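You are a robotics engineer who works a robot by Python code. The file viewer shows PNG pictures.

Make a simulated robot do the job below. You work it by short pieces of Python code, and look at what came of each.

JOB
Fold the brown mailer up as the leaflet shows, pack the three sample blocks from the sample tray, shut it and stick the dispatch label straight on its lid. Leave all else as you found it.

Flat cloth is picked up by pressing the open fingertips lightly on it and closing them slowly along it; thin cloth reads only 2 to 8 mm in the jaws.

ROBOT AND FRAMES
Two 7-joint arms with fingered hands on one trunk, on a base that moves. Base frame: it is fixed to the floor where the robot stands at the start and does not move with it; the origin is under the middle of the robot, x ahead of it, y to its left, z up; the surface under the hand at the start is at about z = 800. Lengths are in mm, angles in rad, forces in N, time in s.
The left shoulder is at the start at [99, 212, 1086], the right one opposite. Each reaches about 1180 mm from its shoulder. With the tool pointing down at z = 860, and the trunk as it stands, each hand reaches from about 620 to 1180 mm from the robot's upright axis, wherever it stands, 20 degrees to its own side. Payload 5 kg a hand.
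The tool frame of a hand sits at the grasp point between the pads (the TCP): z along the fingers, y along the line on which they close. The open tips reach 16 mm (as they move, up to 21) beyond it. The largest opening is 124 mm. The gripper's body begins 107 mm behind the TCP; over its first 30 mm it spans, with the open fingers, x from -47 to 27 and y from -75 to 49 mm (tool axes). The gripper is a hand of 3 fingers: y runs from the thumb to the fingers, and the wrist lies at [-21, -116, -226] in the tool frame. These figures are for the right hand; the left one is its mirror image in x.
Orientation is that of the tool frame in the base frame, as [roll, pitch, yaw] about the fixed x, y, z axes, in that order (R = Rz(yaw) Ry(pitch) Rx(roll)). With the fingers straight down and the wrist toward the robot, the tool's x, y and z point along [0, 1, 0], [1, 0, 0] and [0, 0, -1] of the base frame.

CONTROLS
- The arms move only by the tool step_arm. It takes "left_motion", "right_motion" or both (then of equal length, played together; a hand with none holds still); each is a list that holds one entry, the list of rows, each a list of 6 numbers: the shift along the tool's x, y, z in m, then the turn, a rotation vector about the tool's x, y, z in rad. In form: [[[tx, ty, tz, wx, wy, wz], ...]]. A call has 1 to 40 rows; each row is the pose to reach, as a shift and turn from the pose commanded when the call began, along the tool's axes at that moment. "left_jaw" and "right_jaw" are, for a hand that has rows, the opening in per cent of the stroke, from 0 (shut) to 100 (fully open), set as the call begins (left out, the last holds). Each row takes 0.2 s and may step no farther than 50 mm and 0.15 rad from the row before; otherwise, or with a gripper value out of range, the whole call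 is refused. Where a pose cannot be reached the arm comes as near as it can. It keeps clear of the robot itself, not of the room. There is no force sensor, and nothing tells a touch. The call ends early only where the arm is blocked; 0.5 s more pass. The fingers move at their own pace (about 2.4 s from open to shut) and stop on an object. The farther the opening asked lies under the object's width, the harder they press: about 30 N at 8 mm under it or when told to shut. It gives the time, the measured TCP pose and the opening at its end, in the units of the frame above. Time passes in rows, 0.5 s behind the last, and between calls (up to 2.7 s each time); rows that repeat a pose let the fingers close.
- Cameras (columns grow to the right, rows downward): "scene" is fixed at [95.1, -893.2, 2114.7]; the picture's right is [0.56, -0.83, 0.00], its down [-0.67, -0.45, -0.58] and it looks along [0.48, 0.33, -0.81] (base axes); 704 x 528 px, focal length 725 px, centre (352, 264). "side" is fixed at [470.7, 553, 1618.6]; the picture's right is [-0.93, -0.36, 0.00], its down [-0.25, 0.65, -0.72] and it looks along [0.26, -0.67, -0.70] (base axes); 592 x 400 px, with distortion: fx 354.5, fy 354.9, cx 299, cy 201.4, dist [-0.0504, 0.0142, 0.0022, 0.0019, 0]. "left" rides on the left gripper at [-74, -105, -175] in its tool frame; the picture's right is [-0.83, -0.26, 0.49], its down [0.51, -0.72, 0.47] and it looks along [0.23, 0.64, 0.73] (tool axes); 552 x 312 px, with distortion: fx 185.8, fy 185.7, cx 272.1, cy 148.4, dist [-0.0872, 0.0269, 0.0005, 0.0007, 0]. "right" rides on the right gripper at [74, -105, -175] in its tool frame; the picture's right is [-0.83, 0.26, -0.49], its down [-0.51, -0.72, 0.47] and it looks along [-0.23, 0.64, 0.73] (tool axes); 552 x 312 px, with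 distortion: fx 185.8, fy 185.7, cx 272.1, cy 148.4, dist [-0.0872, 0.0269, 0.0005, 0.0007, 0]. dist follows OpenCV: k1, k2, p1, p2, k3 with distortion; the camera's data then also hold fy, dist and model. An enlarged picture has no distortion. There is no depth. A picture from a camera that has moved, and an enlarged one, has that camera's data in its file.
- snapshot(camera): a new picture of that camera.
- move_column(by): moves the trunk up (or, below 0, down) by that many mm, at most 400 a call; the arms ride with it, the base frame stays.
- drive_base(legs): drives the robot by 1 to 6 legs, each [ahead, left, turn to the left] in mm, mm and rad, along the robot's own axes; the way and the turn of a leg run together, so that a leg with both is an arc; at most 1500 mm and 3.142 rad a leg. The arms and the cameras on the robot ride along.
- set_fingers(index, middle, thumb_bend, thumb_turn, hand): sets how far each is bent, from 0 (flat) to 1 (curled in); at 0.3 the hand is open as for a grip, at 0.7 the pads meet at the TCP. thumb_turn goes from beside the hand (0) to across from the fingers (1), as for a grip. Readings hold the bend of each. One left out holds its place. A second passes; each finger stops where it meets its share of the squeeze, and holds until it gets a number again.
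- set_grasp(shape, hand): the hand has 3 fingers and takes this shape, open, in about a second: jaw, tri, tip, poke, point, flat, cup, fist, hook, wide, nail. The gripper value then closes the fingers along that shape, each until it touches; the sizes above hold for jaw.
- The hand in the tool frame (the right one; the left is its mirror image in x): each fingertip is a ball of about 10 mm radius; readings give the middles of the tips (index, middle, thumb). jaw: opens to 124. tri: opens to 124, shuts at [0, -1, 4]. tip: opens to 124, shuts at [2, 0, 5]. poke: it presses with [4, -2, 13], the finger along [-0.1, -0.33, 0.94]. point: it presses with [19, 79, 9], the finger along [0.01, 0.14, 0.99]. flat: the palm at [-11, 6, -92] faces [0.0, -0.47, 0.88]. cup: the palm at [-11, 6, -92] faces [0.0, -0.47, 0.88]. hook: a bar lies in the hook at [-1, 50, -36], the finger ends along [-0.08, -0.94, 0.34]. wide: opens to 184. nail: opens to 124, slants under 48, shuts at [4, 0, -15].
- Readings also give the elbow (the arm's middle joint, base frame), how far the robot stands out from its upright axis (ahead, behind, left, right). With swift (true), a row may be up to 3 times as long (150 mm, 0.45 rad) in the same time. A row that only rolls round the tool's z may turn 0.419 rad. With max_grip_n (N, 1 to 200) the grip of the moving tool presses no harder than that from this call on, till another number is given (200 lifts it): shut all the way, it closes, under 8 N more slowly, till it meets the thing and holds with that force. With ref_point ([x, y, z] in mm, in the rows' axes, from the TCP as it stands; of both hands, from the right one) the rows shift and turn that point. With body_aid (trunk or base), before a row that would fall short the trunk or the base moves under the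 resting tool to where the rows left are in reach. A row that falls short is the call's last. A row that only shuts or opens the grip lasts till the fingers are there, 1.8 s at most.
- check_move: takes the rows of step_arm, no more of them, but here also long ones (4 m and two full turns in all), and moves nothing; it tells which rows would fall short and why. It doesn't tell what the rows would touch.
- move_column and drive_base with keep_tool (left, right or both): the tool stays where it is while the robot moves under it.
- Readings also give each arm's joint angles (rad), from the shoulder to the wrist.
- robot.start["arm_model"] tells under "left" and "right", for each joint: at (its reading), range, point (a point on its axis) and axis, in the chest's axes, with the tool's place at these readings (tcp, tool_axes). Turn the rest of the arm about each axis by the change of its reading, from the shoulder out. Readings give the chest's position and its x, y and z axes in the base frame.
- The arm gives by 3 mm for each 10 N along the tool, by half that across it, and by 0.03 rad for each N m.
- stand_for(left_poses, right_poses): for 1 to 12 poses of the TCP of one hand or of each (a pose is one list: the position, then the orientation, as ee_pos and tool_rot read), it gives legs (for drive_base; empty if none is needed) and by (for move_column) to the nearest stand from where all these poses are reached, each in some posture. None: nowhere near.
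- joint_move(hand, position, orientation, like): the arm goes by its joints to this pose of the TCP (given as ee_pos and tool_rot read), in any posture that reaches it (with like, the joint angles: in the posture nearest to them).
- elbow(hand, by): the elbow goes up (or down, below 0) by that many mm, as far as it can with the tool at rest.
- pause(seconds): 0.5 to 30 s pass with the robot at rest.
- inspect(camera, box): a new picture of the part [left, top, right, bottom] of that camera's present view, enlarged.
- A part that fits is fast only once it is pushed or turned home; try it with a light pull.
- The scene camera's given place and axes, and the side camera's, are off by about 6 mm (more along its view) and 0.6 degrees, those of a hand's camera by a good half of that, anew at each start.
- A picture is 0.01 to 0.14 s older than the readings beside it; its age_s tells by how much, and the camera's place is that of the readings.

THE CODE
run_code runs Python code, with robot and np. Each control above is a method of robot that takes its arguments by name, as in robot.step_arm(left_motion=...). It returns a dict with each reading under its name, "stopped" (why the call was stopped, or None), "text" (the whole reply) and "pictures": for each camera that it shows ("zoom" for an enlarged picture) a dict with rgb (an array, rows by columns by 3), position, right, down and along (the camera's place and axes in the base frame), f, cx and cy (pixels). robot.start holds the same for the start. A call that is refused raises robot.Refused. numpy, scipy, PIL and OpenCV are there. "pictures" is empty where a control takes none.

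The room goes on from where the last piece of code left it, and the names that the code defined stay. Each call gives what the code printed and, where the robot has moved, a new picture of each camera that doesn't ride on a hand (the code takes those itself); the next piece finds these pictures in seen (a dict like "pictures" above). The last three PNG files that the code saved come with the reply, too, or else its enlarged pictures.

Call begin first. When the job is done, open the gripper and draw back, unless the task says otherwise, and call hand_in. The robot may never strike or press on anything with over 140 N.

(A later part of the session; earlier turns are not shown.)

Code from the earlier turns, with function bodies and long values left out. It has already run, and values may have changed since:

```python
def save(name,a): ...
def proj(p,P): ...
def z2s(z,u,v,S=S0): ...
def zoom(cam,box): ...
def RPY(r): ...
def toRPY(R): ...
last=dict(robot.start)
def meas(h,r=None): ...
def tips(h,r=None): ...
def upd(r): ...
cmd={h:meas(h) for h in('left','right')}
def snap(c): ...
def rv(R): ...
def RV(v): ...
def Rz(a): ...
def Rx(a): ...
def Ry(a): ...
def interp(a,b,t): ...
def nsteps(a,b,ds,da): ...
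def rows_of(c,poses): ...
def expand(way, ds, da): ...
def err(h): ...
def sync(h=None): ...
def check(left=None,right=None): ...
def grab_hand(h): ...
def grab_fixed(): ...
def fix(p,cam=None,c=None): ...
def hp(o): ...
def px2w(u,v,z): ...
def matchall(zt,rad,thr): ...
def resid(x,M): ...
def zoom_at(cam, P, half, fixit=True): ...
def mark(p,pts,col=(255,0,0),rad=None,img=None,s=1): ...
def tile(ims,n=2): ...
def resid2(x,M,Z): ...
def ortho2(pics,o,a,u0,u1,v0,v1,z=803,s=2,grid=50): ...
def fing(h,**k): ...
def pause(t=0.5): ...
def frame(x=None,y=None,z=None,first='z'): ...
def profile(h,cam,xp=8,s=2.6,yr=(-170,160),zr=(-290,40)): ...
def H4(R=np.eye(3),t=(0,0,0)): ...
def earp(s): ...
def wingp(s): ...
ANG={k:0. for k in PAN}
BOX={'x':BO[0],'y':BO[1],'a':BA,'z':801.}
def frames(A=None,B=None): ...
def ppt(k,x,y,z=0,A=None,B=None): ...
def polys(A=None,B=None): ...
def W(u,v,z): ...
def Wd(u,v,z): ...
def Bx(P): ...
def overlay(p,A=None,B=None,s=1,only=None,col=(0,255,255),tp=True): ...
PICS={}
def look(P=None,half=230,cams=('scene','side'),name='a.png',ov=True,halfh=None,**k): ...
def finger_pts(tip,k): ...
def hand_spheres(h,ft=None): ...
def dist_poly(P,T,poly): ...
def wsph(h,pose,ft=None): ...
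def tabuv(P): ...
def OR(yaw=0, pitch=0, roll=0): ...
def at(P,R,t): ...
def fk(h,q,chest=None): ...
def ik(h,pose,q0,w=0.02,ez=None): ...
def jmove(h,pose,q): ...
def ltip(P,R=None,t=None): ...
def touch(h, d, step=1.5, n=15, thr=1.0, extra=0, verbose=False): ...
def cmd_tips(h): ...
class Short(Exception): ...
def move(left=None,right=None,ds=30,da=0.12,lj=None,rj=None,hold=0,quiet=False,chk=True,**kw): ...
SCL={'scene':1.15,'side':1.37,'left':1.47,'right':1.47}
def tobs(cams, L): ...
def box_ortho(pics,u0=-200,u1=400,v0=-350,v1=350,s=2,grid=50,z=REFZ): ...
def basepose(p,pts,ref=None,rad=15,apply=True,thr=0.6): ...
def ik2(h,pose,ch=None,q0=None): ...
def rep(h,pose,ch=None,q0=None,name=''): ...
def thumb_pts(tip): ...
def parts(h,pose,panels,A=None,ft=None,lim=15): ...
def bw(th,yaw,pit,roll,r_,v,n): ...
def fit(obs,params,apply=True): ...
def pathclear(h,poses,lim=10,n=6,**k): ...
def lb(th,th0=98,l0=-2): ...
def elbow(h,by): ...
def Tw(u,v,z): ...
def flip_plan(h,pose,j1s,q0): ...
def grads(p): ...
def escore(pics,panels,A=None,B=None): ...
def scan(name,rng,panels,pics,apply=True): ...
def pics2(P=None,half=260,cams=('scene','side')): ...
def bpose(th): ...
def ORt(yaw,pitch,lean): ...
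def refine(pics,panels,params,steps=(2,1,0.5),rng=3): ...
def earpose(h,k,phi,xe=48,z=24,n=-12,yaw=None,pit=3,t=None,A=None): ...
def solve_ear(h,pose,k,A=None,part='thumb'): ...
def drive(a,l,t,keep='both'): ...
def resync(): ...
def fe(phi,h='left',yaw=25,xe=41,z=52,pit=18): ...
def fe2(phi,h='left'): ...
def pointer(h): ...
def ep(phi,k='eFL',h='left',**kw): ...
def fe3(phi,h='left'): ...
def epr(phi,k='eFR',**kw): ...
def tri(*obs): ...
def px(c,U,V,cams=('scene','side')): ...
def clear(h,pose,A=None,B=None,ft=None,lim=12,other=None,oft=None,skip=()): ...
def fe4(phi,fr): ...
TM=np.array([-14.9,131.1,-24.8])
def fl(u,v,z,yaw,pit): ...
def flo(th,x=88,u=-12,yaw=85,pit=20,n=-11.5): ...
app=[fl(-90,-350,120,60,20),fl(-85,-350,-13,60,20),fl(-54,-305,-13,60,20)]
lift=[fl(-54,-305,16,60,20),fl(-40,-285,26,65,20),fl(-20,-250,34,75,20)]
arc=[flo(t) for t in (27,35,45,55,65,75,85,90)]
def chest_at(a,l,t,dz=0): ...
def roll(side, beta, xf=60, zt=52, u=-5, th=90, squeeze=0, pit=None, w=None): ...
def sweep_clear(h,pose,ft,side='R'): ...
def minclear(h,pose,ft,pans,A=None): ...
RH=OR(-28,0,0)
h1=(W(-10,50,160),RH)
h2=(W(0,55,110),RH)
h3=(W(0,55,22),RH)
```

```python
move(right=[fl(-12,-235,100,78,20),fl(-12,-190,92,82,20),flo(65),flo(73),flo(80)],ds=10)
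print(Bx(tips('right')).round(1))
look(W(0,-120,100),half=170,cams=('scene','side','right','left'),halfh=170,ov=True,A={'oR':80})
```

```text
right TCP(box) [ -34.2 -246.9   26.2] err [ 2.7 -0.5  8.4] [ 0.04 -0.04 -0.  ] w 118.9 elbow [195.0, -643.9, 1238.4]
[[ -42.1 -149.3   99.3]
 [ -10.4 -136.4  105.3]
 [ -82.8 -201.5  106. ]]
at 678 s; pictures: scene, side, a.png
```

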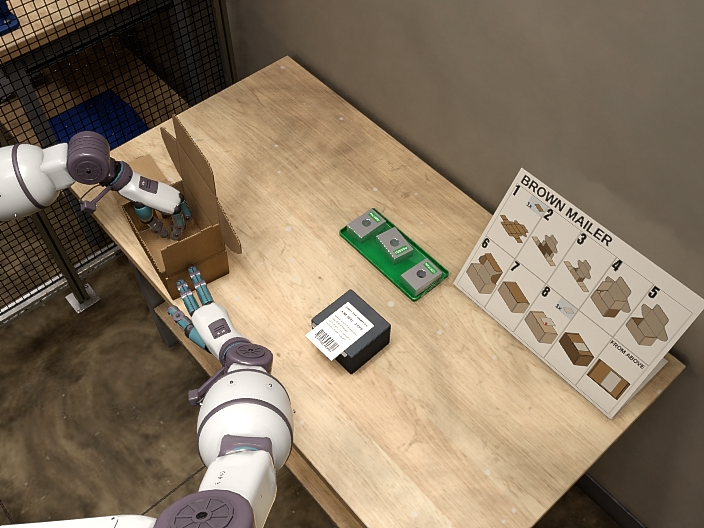

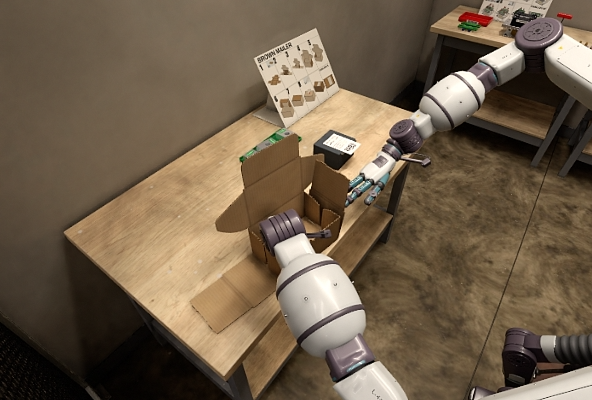

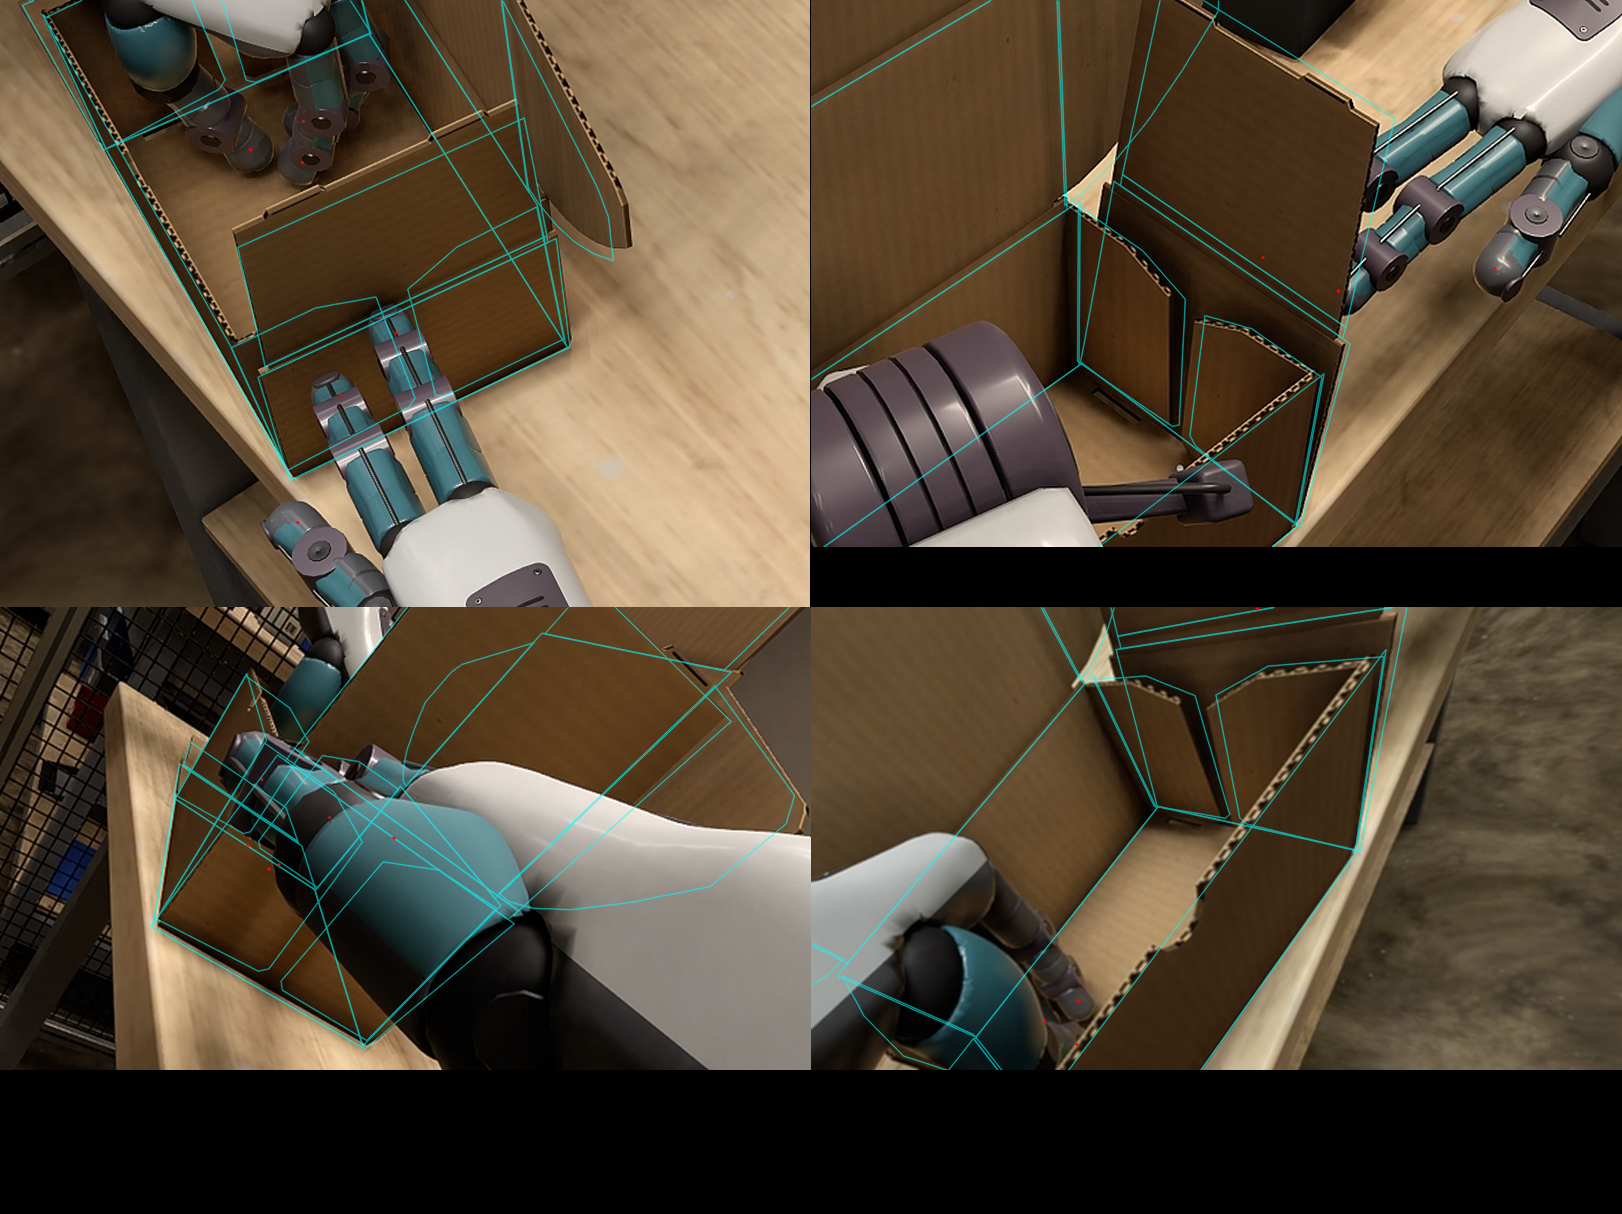

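```python
p,R=cmd['right']
move(right=(p+Wd(0,-3,24),R),ds=6)
print(Bx(tips('right')).round(1))
look(W(50,-120,120),half=110,cams=('scene','side','right','left'),halfh=110,ov=True,A={'oR':80})
```

```text
right TCP(box) [ -36.3 -250.    48. ] err [0.8 0.3 6.2] [ 0.03 -0.02 -0.  ] w 118.9 elbow [193.6, -641.8, 1269.2]
[[ -43.7 -151.2  119.5]
 [ -12.1 -143.9  108.8]
 [ -84.4 -203.2  127.4]]
at 680 s; pictures: scene, side, a.png
```

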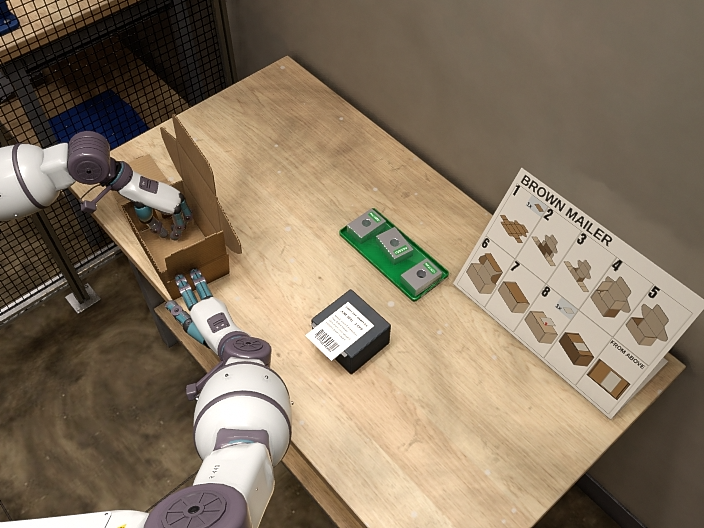

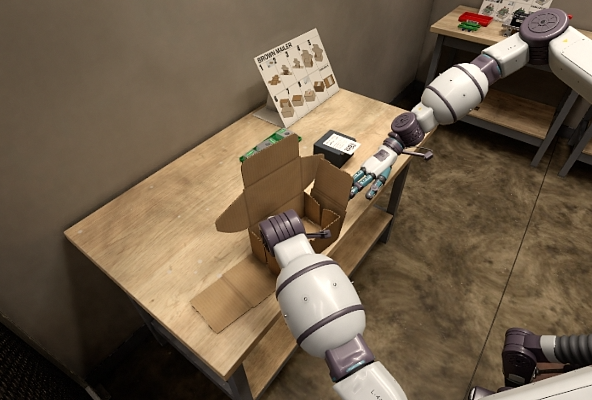

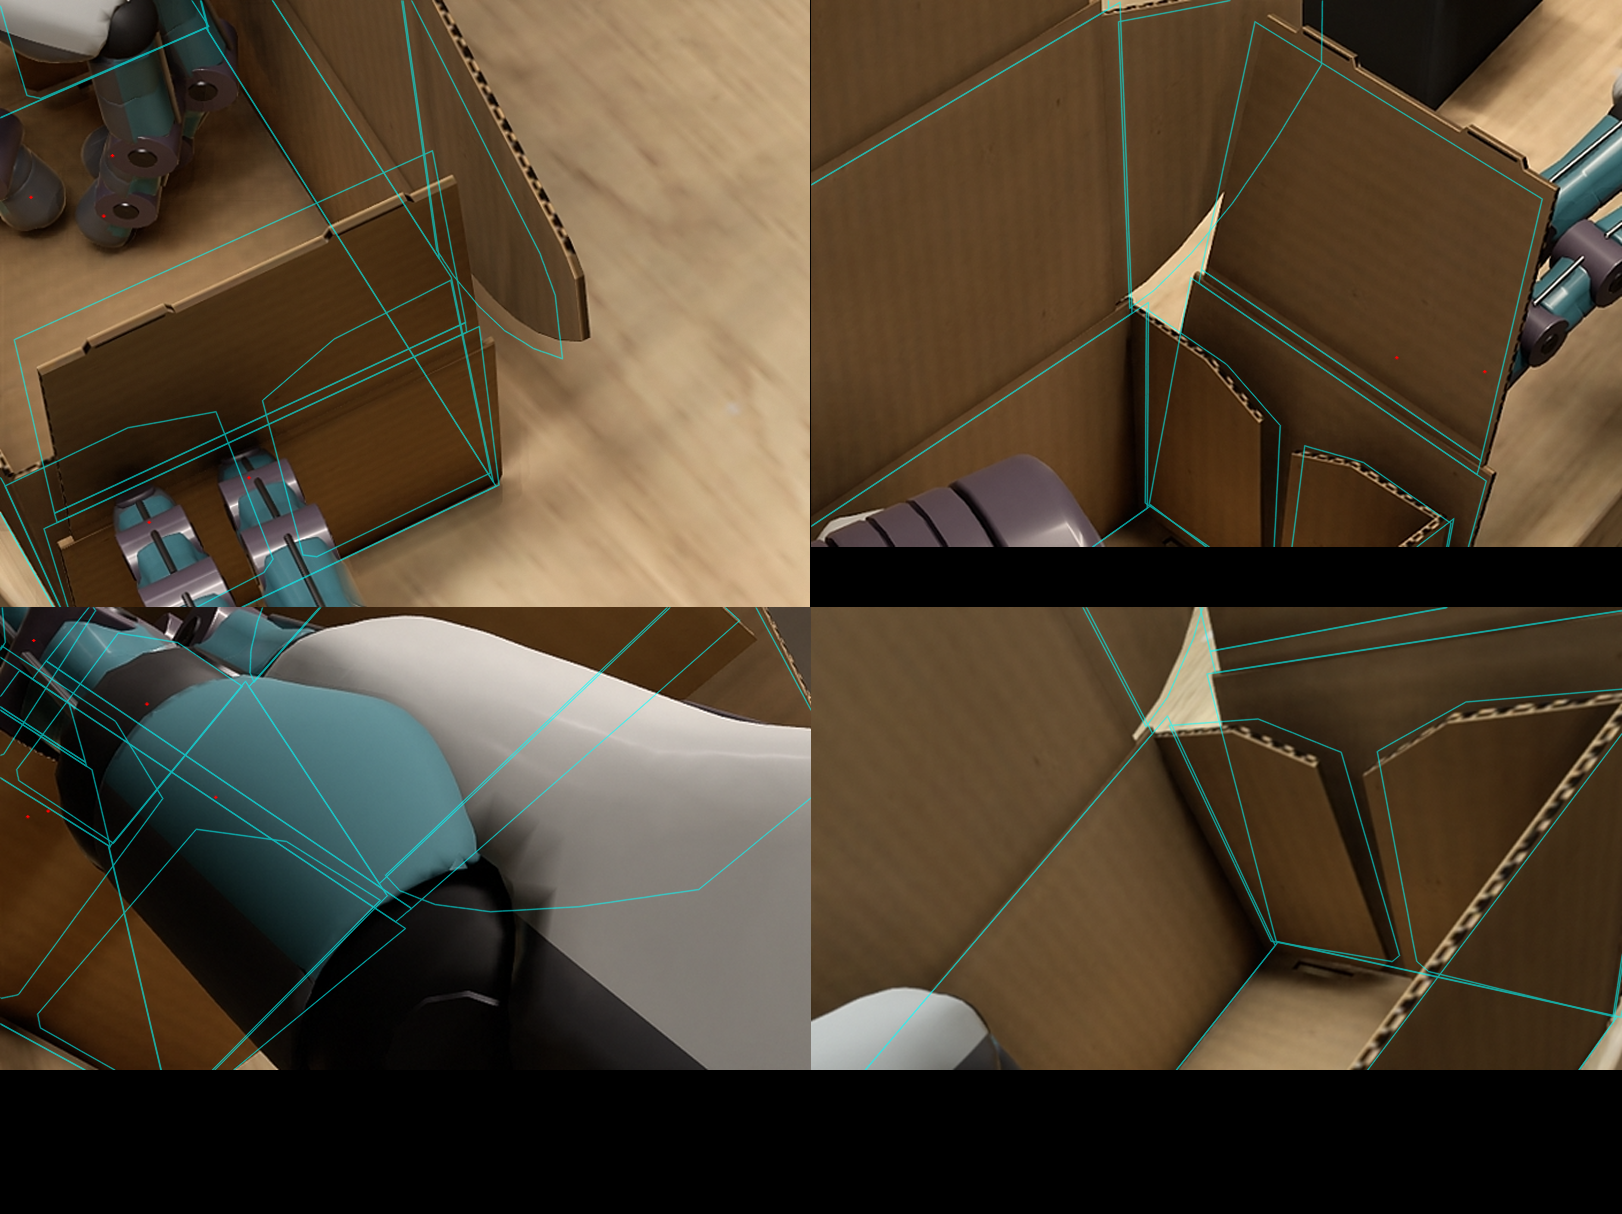

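```python
print(last['text'])
print(err('left'),err('right'))
print(cmd_tips('right')-tips('right'), Bx(cmd['right'][0]+cmd['right'][1]@TM))
p,R,pts=fk('right',np.array(last['right_joint angles'])); print(Bx(pts).round())
look(W(0,-60,120),half=260,cams=('scene','side','right','left'),halfh=260,ov=True,A={'oR':76})
```

```text
time_s: 679.8
left_ee_pos: [728.3, 3.0, 819.1]
left_tool_rot: [3.138, 0.001, 0.643]
left_grip_width: 5.1
left_shape: jaw
left_bend: [0.69, 0.69, 0.68, 1.0]
left_fingertips: [[-8.6, 10.5, 4.8], [15.6, 11.4, 4.5], [-0.2, -13.0, 3.9]]
left_joint angles: [1.466, 0.632, -0.899, 1.478, 1.164, -1.122, -0.199]
left_elbow: [332.1, 382.4, 977.8]
right_ee_pos: [566.5, -257.8, 848.0]
right_tool_rot: [2.757, 0.006, 2.614]
right_grip_width: 118.9
right_shape: flat
right_bend: [0.01, 0.05, 0.7, 0.0]
right_fingertips: [[15.8, 117.5, -29.7], [-15.0, 122.7, -15.8], [51.6, 69.1, -58.0]]
right_joint angles: [2.391, 0.876, -2.396, 1.806, 0.248, 0.284, 1.199]
right_elbow: [193.6, -641.8, 1269.2]
right joints allow a turn about the tool's z of: [2.967, -6.283]
trunk travel left (down, up): [-393.0, 171.0]
robot x, y, heading: [-136.6, -36.8, -0.117]
stands out: [918.0, 274.0, 568.0, 661.0]
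chest position: [-76.7, -44.5, 1208.9]
chest axes: [[0.8595, -0.1022, -0.5008], [0.1182, 0.993, 0.0002], [0.4973, -0.0594, 0.8655]]
(array([-0.47, -0.  ,  8.1 ]), array([-0., -0., -0.])) (array([0.75, 0.27, 6.18]), array([ 0.03, -0.02, -0.  ]))
[[  1.3    2.15  -8.52]
 [  0.58   1.02 -10.77]
 [  2.2    1.04  -7.38]] [ -12.   -137.61  109.97]
[[-653. -446.  399.]
 [-626. -525.  399.]
 [-508. -602.  426.]
 [-213. -759.  468.]
 [-133. -668.  388.]
 [ -33. -444.  214.]
 [ -28. -397.  186.]]
at 680 s; pictures: scene, side, a.png
```

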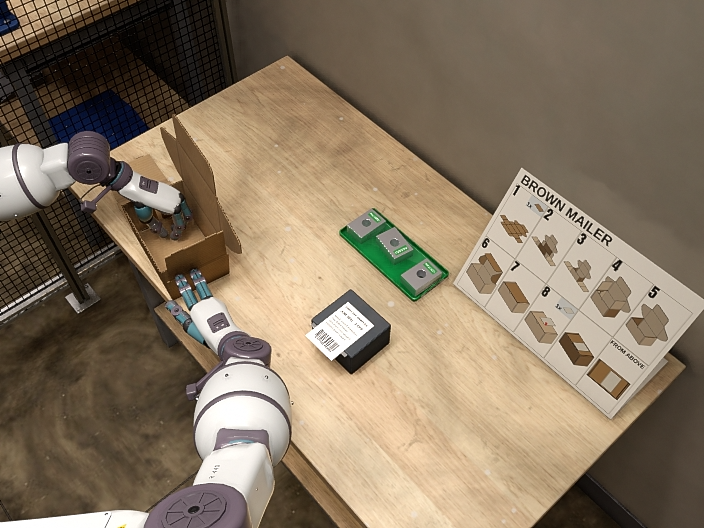

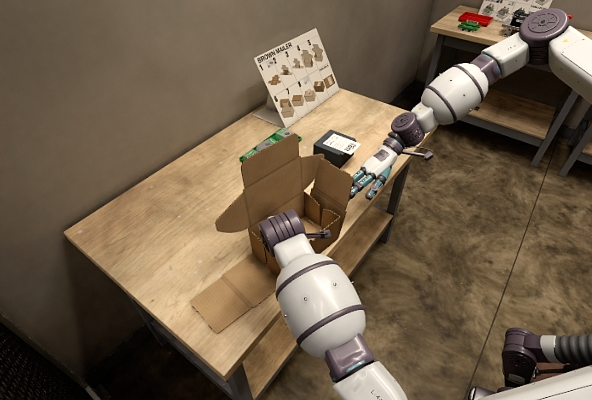

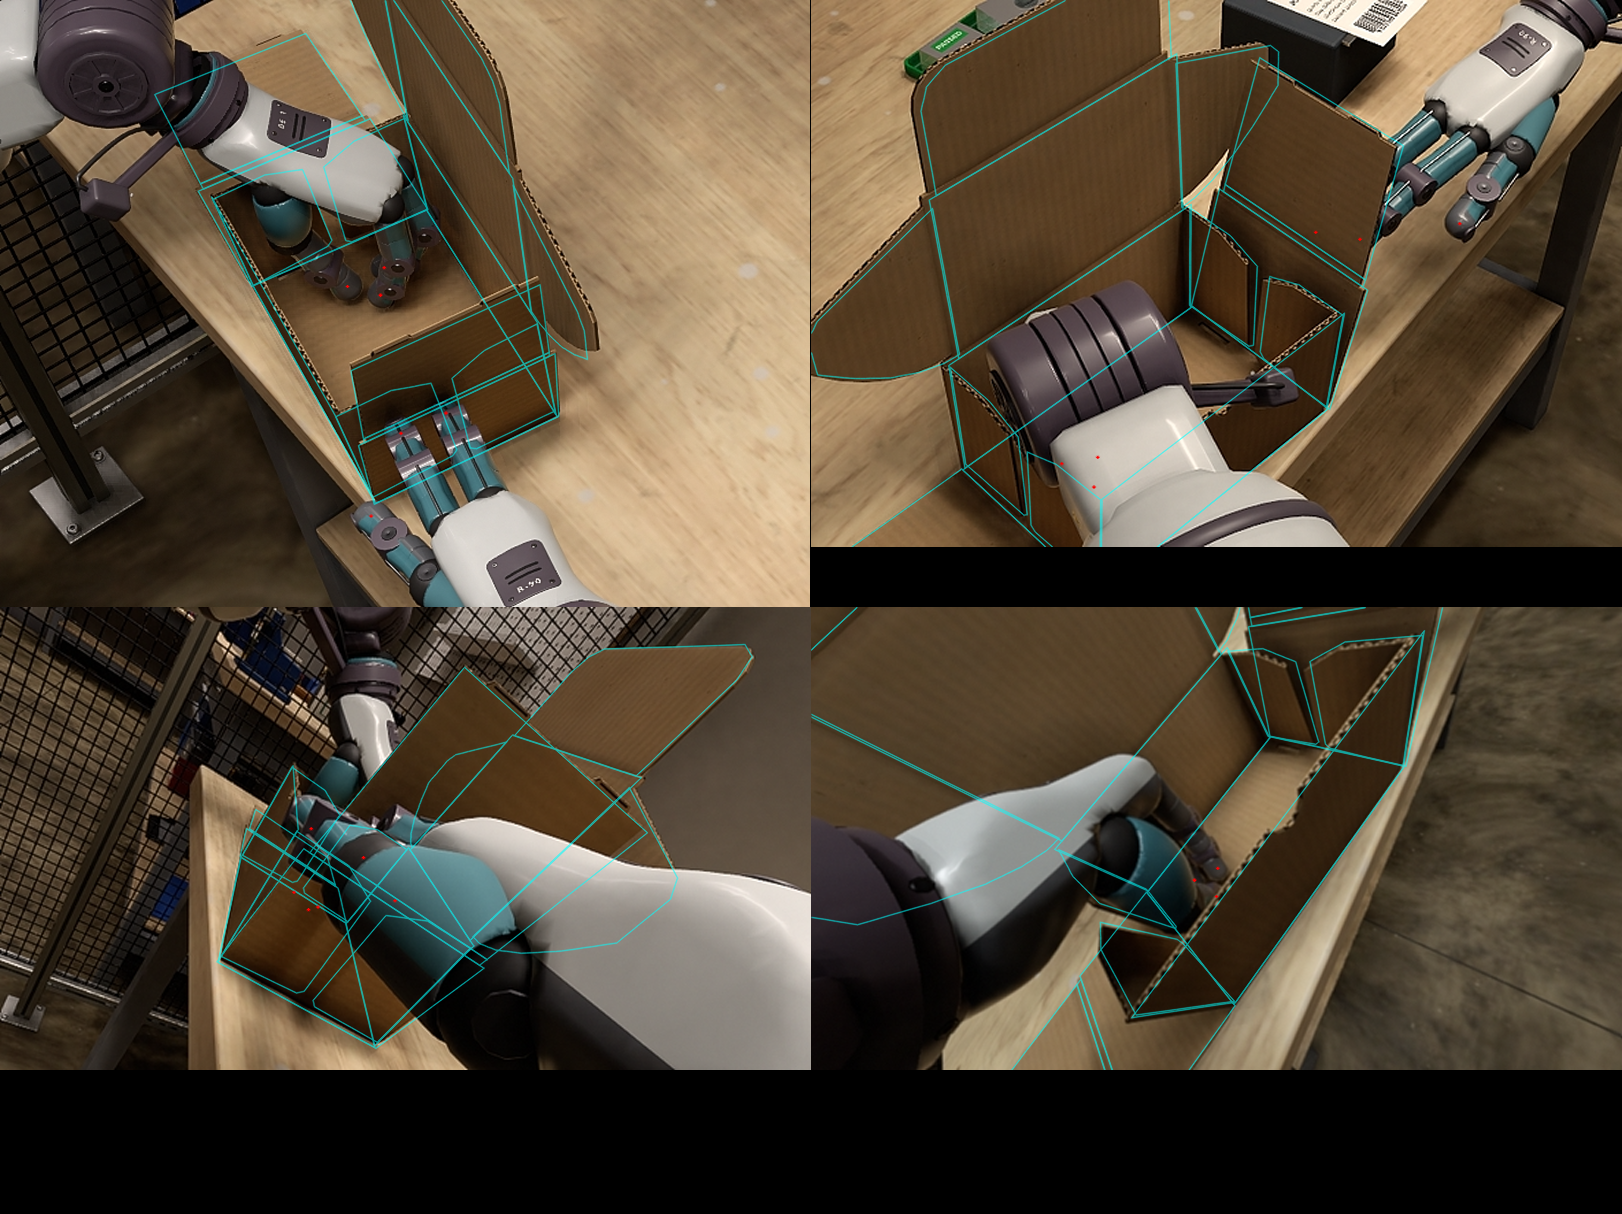

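```python
pause(1); print(err('right'),last['right_joint angles'],last['right_fingertips'])
pics=[PICS[c] for c in ('scene','side','left')]
B0=dict(BOX);A0=dict(ANG); ANG['oR']=77
def refine2(pics,panels,params,steps=(2,1,0.5),rng=3):
    for st in steps:
        for it in range(2):
            for k in params:
                base=ANG[k] if k in ANG else BOX[k]; d=st*(0.004 if k in('a','roll','pitch') else 1)
                vals=base+d*np.arange(-rng,rng+1)
                s=[escore(pics,panels,*(({k:v},None) if k in ANG else (None,{k:v}))) for v in vals]
                (ANG if k in ANG else BOX)[k]=float(vals[int(np.argmax(s))])
    print({k:round((ANG if k in ANG else BOX)[k],3) for k in params})
refine2(pics,['front','eFR','eBR','oR','iR','back','lid','wR','wL','tuck','eFL'],['roll','z','x','y','a','front','back','lid','oR','iR','wR'],steps=(2,1,0.5))
save('a.png',tile([overlay(PICS[c],s=SCL[c]) for c in ('scene','side','right','left')]))
```

```text
(array([0.45, 0.17, 1.58]), array([ 0.01, -0.01, -0.  ])) [2.407, 0.857, -2.423, 1.805, 0.248, 0.279, 1.215] [[15.8, 117.5, -29.7], [-14.2, 126.4, -19.5], [51.6, 69.1, -58.0]]
{'roll': -0.002, 'z': 801.8, 'x': 707.432, 'y': -44.3, 'a': -0.432, 'front': 87.5, 'back': 89.0, 'lid': -3.961, 'oR': 75.0, 'iR': 2.5, 'wR': 0.059}
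at 681 s; pictures: scene, side, a.png
```

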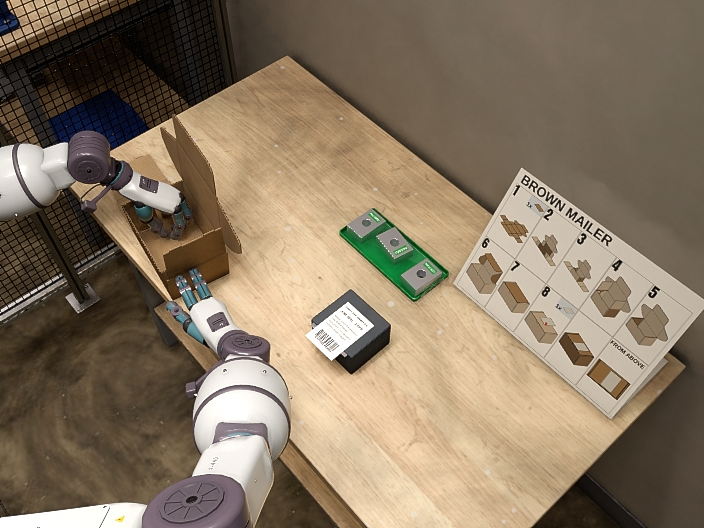

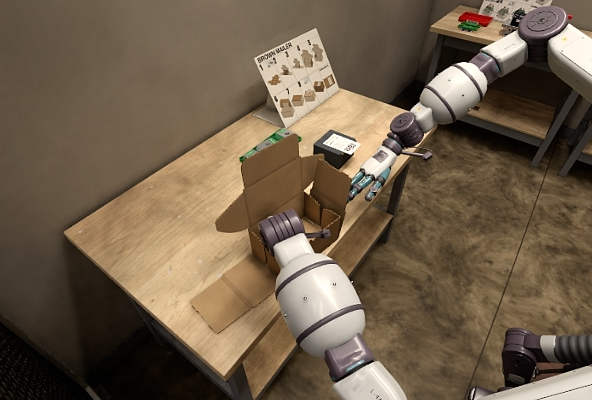

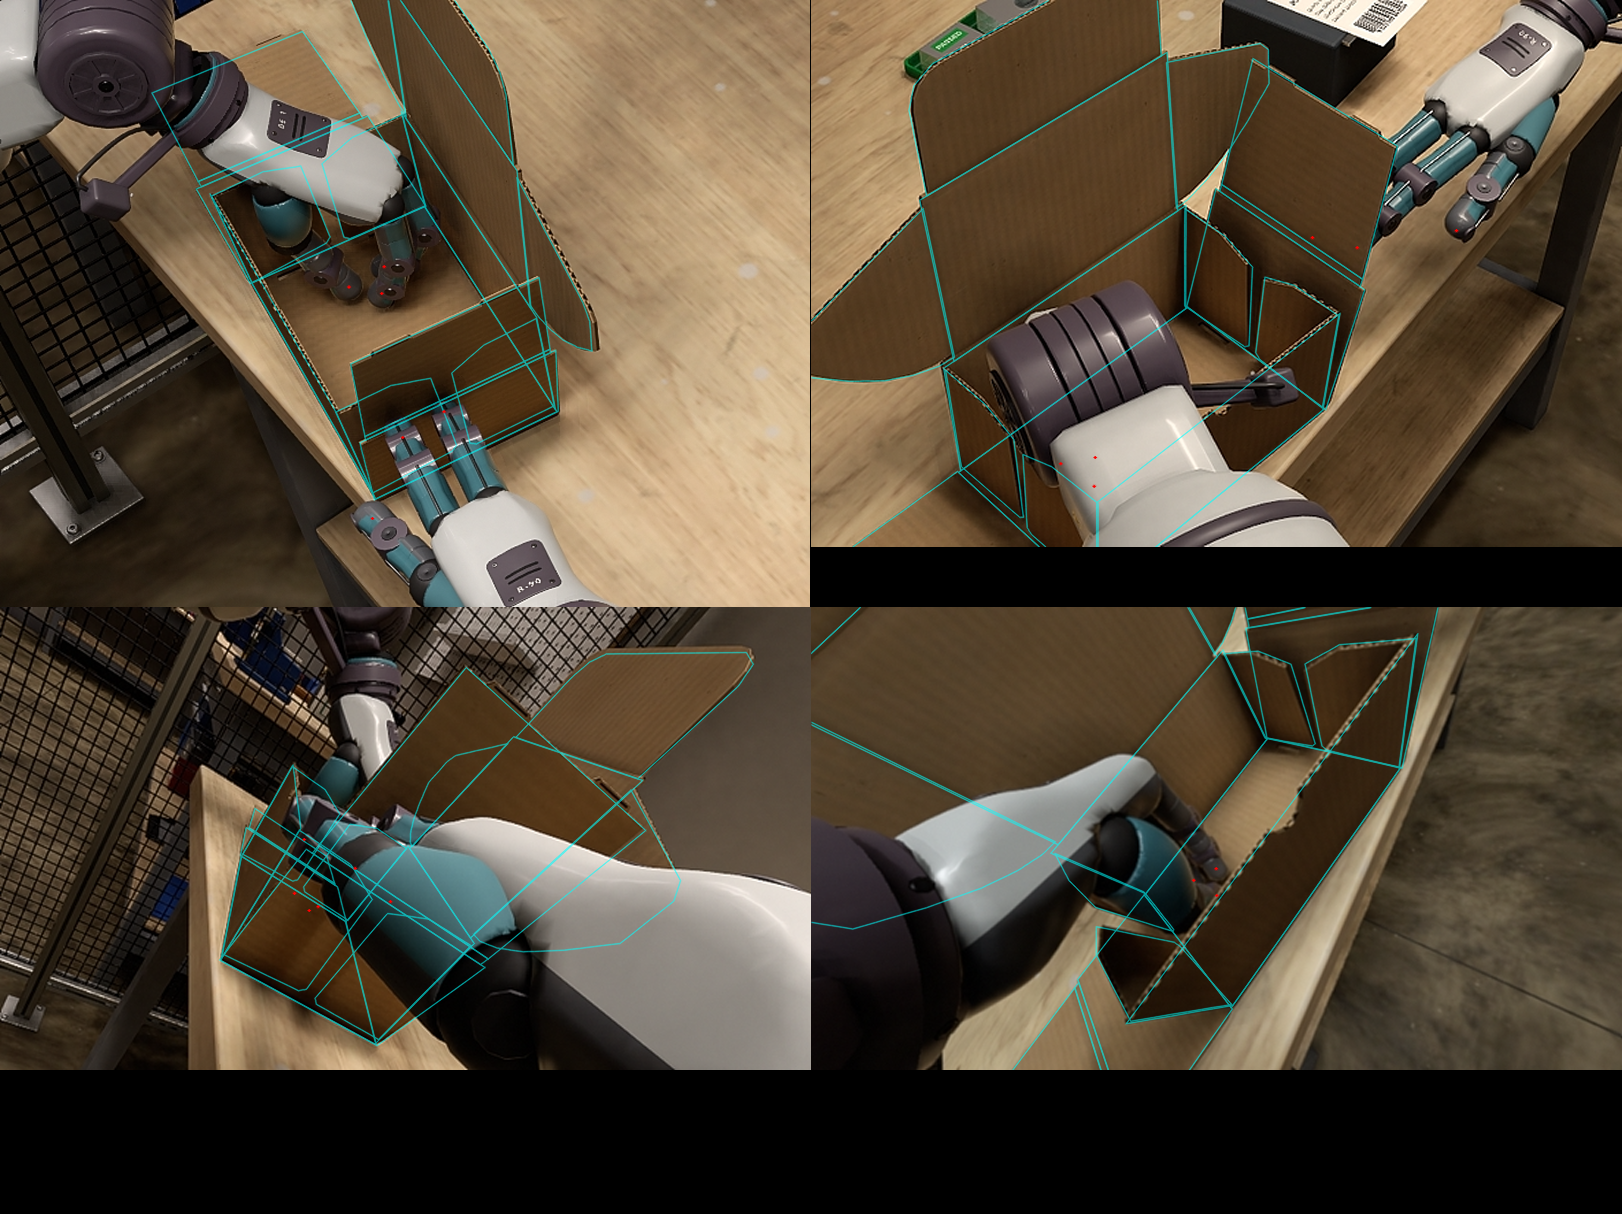

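```python
BOX.update(roll=0,z=801.3)
move(right=[fl(-12,-129,111,85,20),fl(-12,-119,112,85,20)],ds=4,hold=2)
print(Bx(tips('right')).round(1))
look(W(0,-100,100),half=170,cams=('scene','side'),ov=True,A={'oR':90})
move(right=[fl(-12,-140,108,85,20),fl(-12,-175,92,85,20),fl(-12,-215,75,85,20),fl(-20,-290,80,85,25)],ds=12)
look(W(0,-150,100),half=200,cams=('scene','side'),ov=True,A={'oR':55},name='b.png')
```

```text
right TCP(box) [ -35.4 -231.6   46.3] err [ 1.5 -0.3  2.4] [ 0.01 -0.01 -0.  ] w 118.9 elbow [213.3, -629.3, 1273.1]
[[ -42.4 -131.3  115.7]
 [  -8.9 -119.   118.3]
 [ -83.  -183.2  125. ]]
right TCP(box) [ -44.4 -396.3    3.1] err [0.  0.3 1. ] [-0.01 -0.    0.  ] w 118.9 elbow [74.5, -709.9, 1195.0]
at 687 s; pictures: scene, side, a.png, b.png
```

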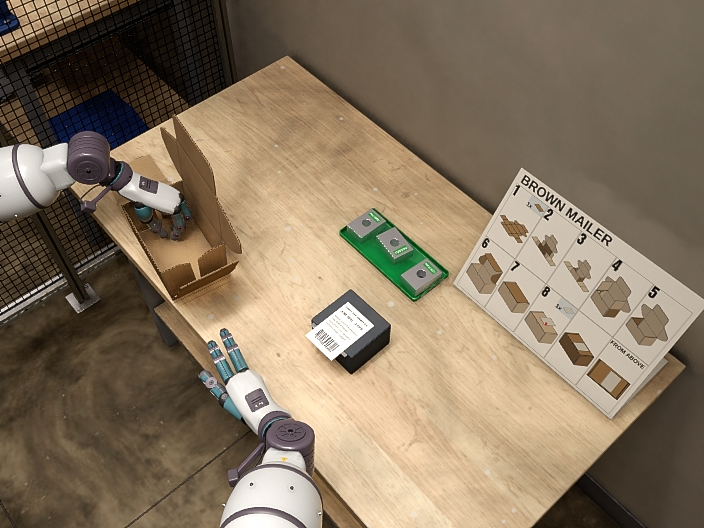

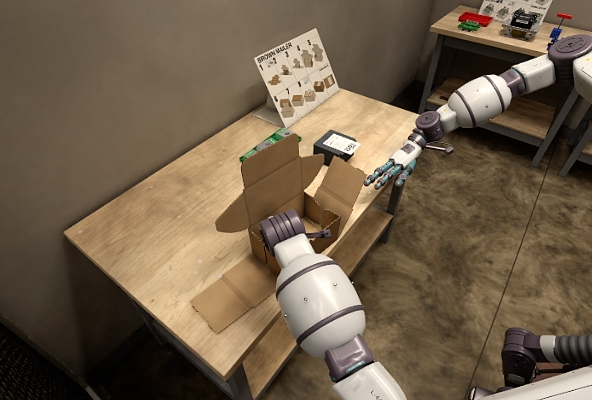

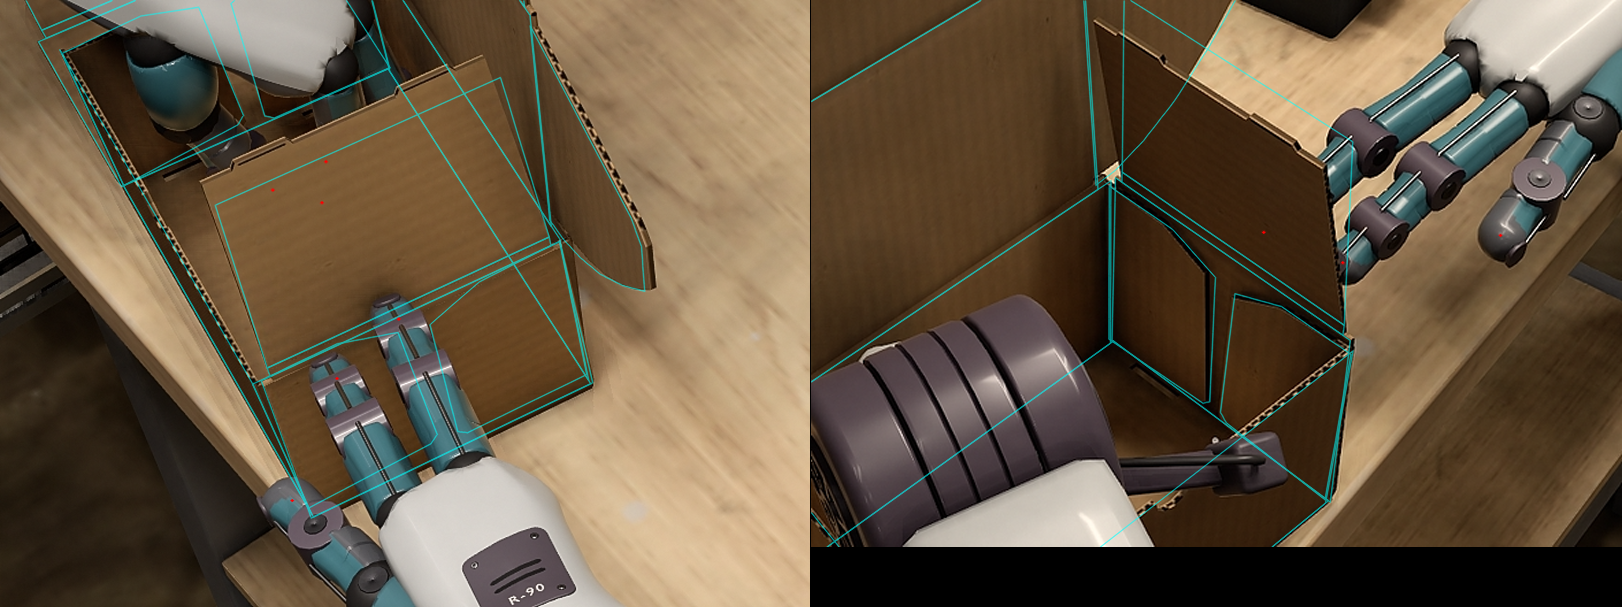

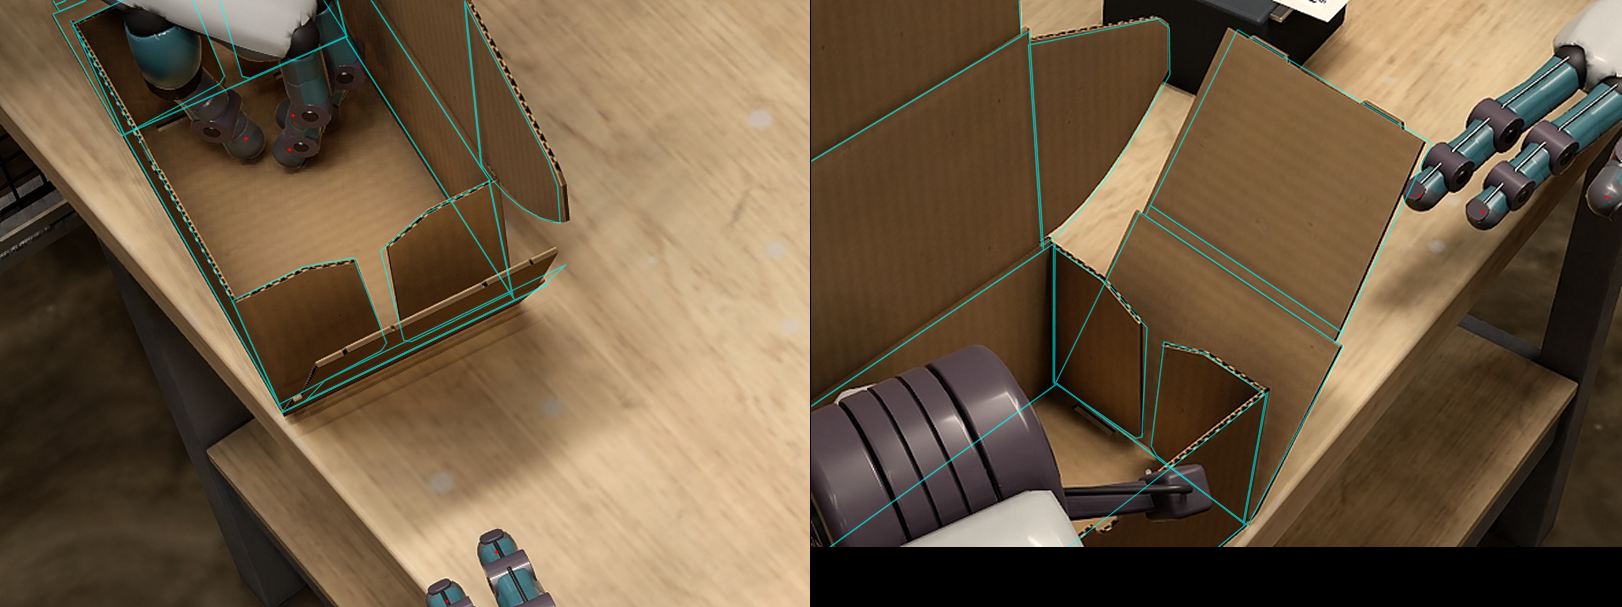

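```python
pics=[PICS[c] for c in ('scene','side')]
ANG.update(oR=55,sR=3,iR=3)
refine2(pics,['front','eFR','eBR','oR','iR','back','lid','wR'],['x','y','a','oR','iR','front','back','lid'],steps=(1,0.5))
ftJ=np.array([[8.5,51,4.4],[-15.5,51,4.6],[0,-51,2.7]])
ps0=roll('R',6,th=55,pit=42,w=102)[0]; pre=(ps0[0]+Wd(0,-55,20),ps0[1])
print(clear('right',pre,lim=30),'|',clear('right',pre,ft=ftJ,lim=30))
pathclear('right',[pre])
SEQ=[(55,6),(65,14),(75,22),(85,28),(90,35),(90,48),(90,60),(90,75),(90,90)]
RP=[roll('R',b,th=t,pit=42,w=102)[0] for t,b in SEQ]
for (t,b),ps in zip(SEQ,RP): print(t,b,Bx(ps[0]).round(),clear('right',ps,ft=ftJ,A={'oR':t,'sR':b/2,'iR':b/2},lim=10,other=cmd['left']),parts('right',ps,['iR','oR'],A={'oR':t,'sR':b/2,'iR':b/2},ft=ftJ,lim=8))
print(check(right=[pre]+RP+[roll('R',b)[0] for b in (110,135,160,180)]))
```

```text
{'x': 707.932, 'y': -44.8, 'a': -0.434, 'oR': 56.0, 'iR': 1.5, 'front': 87.0, 'back': 88.0, 'lid': -1.961}
 | 
right path: clear
55 6 [  -5. -250.  107.] iR:middle2:-4 {'iR:index2': 1, 'iR:index3': 0, 'iR:middle1': 4, 'iR:middle2': -4, 'iR:middle3': -4}
65 14 [  -5. -217.  127.] iR:middle3:0 {'iR:index2': 6, 'iR:index3': 0, 'iR:middle2': 2, 'iR:middle3': 0}
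75 22 [  -5. -180.  138.] iR:middle3:0 {'iR:index3': 0, 'iR:middle2': 7, 'iR:middle3': 0}
85 28 [  -5. -144.  139.] iR:middle3:-0 {'iR:index3': 0, 'iR:middle3': 0}
90 35 [  -5. -122.  135.] iR:middle3:-0 {'iR:index3': 0, 'iR:middle3': 0}
90 48 [  -5. -109.  128.] iR:middle3:-0 {'iR:index3': 0, 'iR:middle3': 0}
90 60 [ -5. -99. 119.] iR:middle3:-0 {'iR:index3': 0, 'iR:middle3': 0}
90 75 [ -5. -90. 105.] oR:thumb3:7 iR:middle3:-0 {'iR:index3': 0, 'iR:middle3': 0, 'oR:thumb3': 7}
90 90 [ -5. -84.  90.] eFR:thumb3:5 eBR:thumb3:7 oR:thumb3:2 iR:middle3:0 {'iR:index3': 0, 'iR:middle3': 0, 'oR:thumb3': 1}
every row is in reach
right fingertips at the last pose, as now bent (base frame): [[697.0, -20.0, 856.0], [730.0, -23.0, 846.0], [648.0, -43.0, 893.0]]
at 687 s; pictures: scene, side
```

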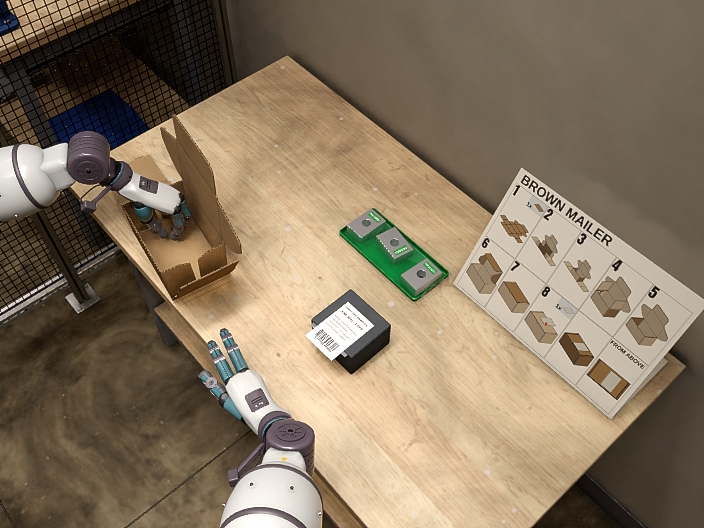

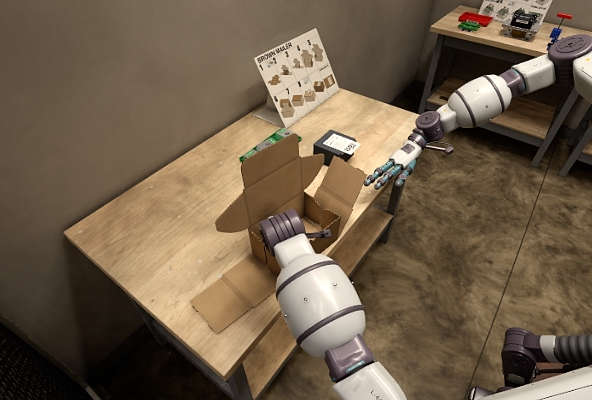

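```python
move(right=pre,ds=20)
upd(robot.set_grasp(shape='jaw',hand='right')); pause(2.5)
move(right=cmd['right'],rj=66,hold=6,max_grip_n=30)
print(last['right_fingertips'],last['right_joint angles'])
elbow('right',-200); print(last['right_joint angles'])
move(right=RP[:7],ds=8,hold=2)
print(last['right_fingertips'],last['right_joint angles'])
look(W(0,-80,110),half=150,cams=('scene','side','right','left'),halfh=150,ov=True,A={'oR':90,'sR':30,'iR':30})
```

```text
right TCP(box) [  -4.6 -305.6  128.1] err [ 0.3 -0.4  0.7] [0. 0. 0.] w 118.9 elbow [113.1, -689.9, 1181.0]
right TCP(box) [  -4.8 -305.7  127.9] err [ 0.1 -0.4  0.5] [0. 0. 0.] w 80.8 elbow [113.7, -693.1, 1181.3]
[[7.7, 50.8, 5.4], [-15.0, 49.9, 4.6], [0.0, -51.6, 2.8]] [2.108, 1.101, -1.96, 1.676, 0.136, 0.674, 1.201]
right elbow [70.3, -661.2, 991.4] None [ 0.17 -0.56  0.47]
[1.203, 0.983, -0.716, 1.67, -0.785, 0.84, 1.874]
right TCP(box) [ -3.8 -99.6 120.4] err [ 1.  -0.8  1.3] [0. 0. 0.] w 80.7 elbow [196.5, -568.9, 968.0]
[[7.7, 50.8, 5.4], [-15.3, 51.3, 4.8], [0.0, -51.6, 2.8]] [1.408, 0.681, -0.941, 1.578, -1.038, 0.649, 2.073]
at 705 s; pictures: scene, side, a.png
```

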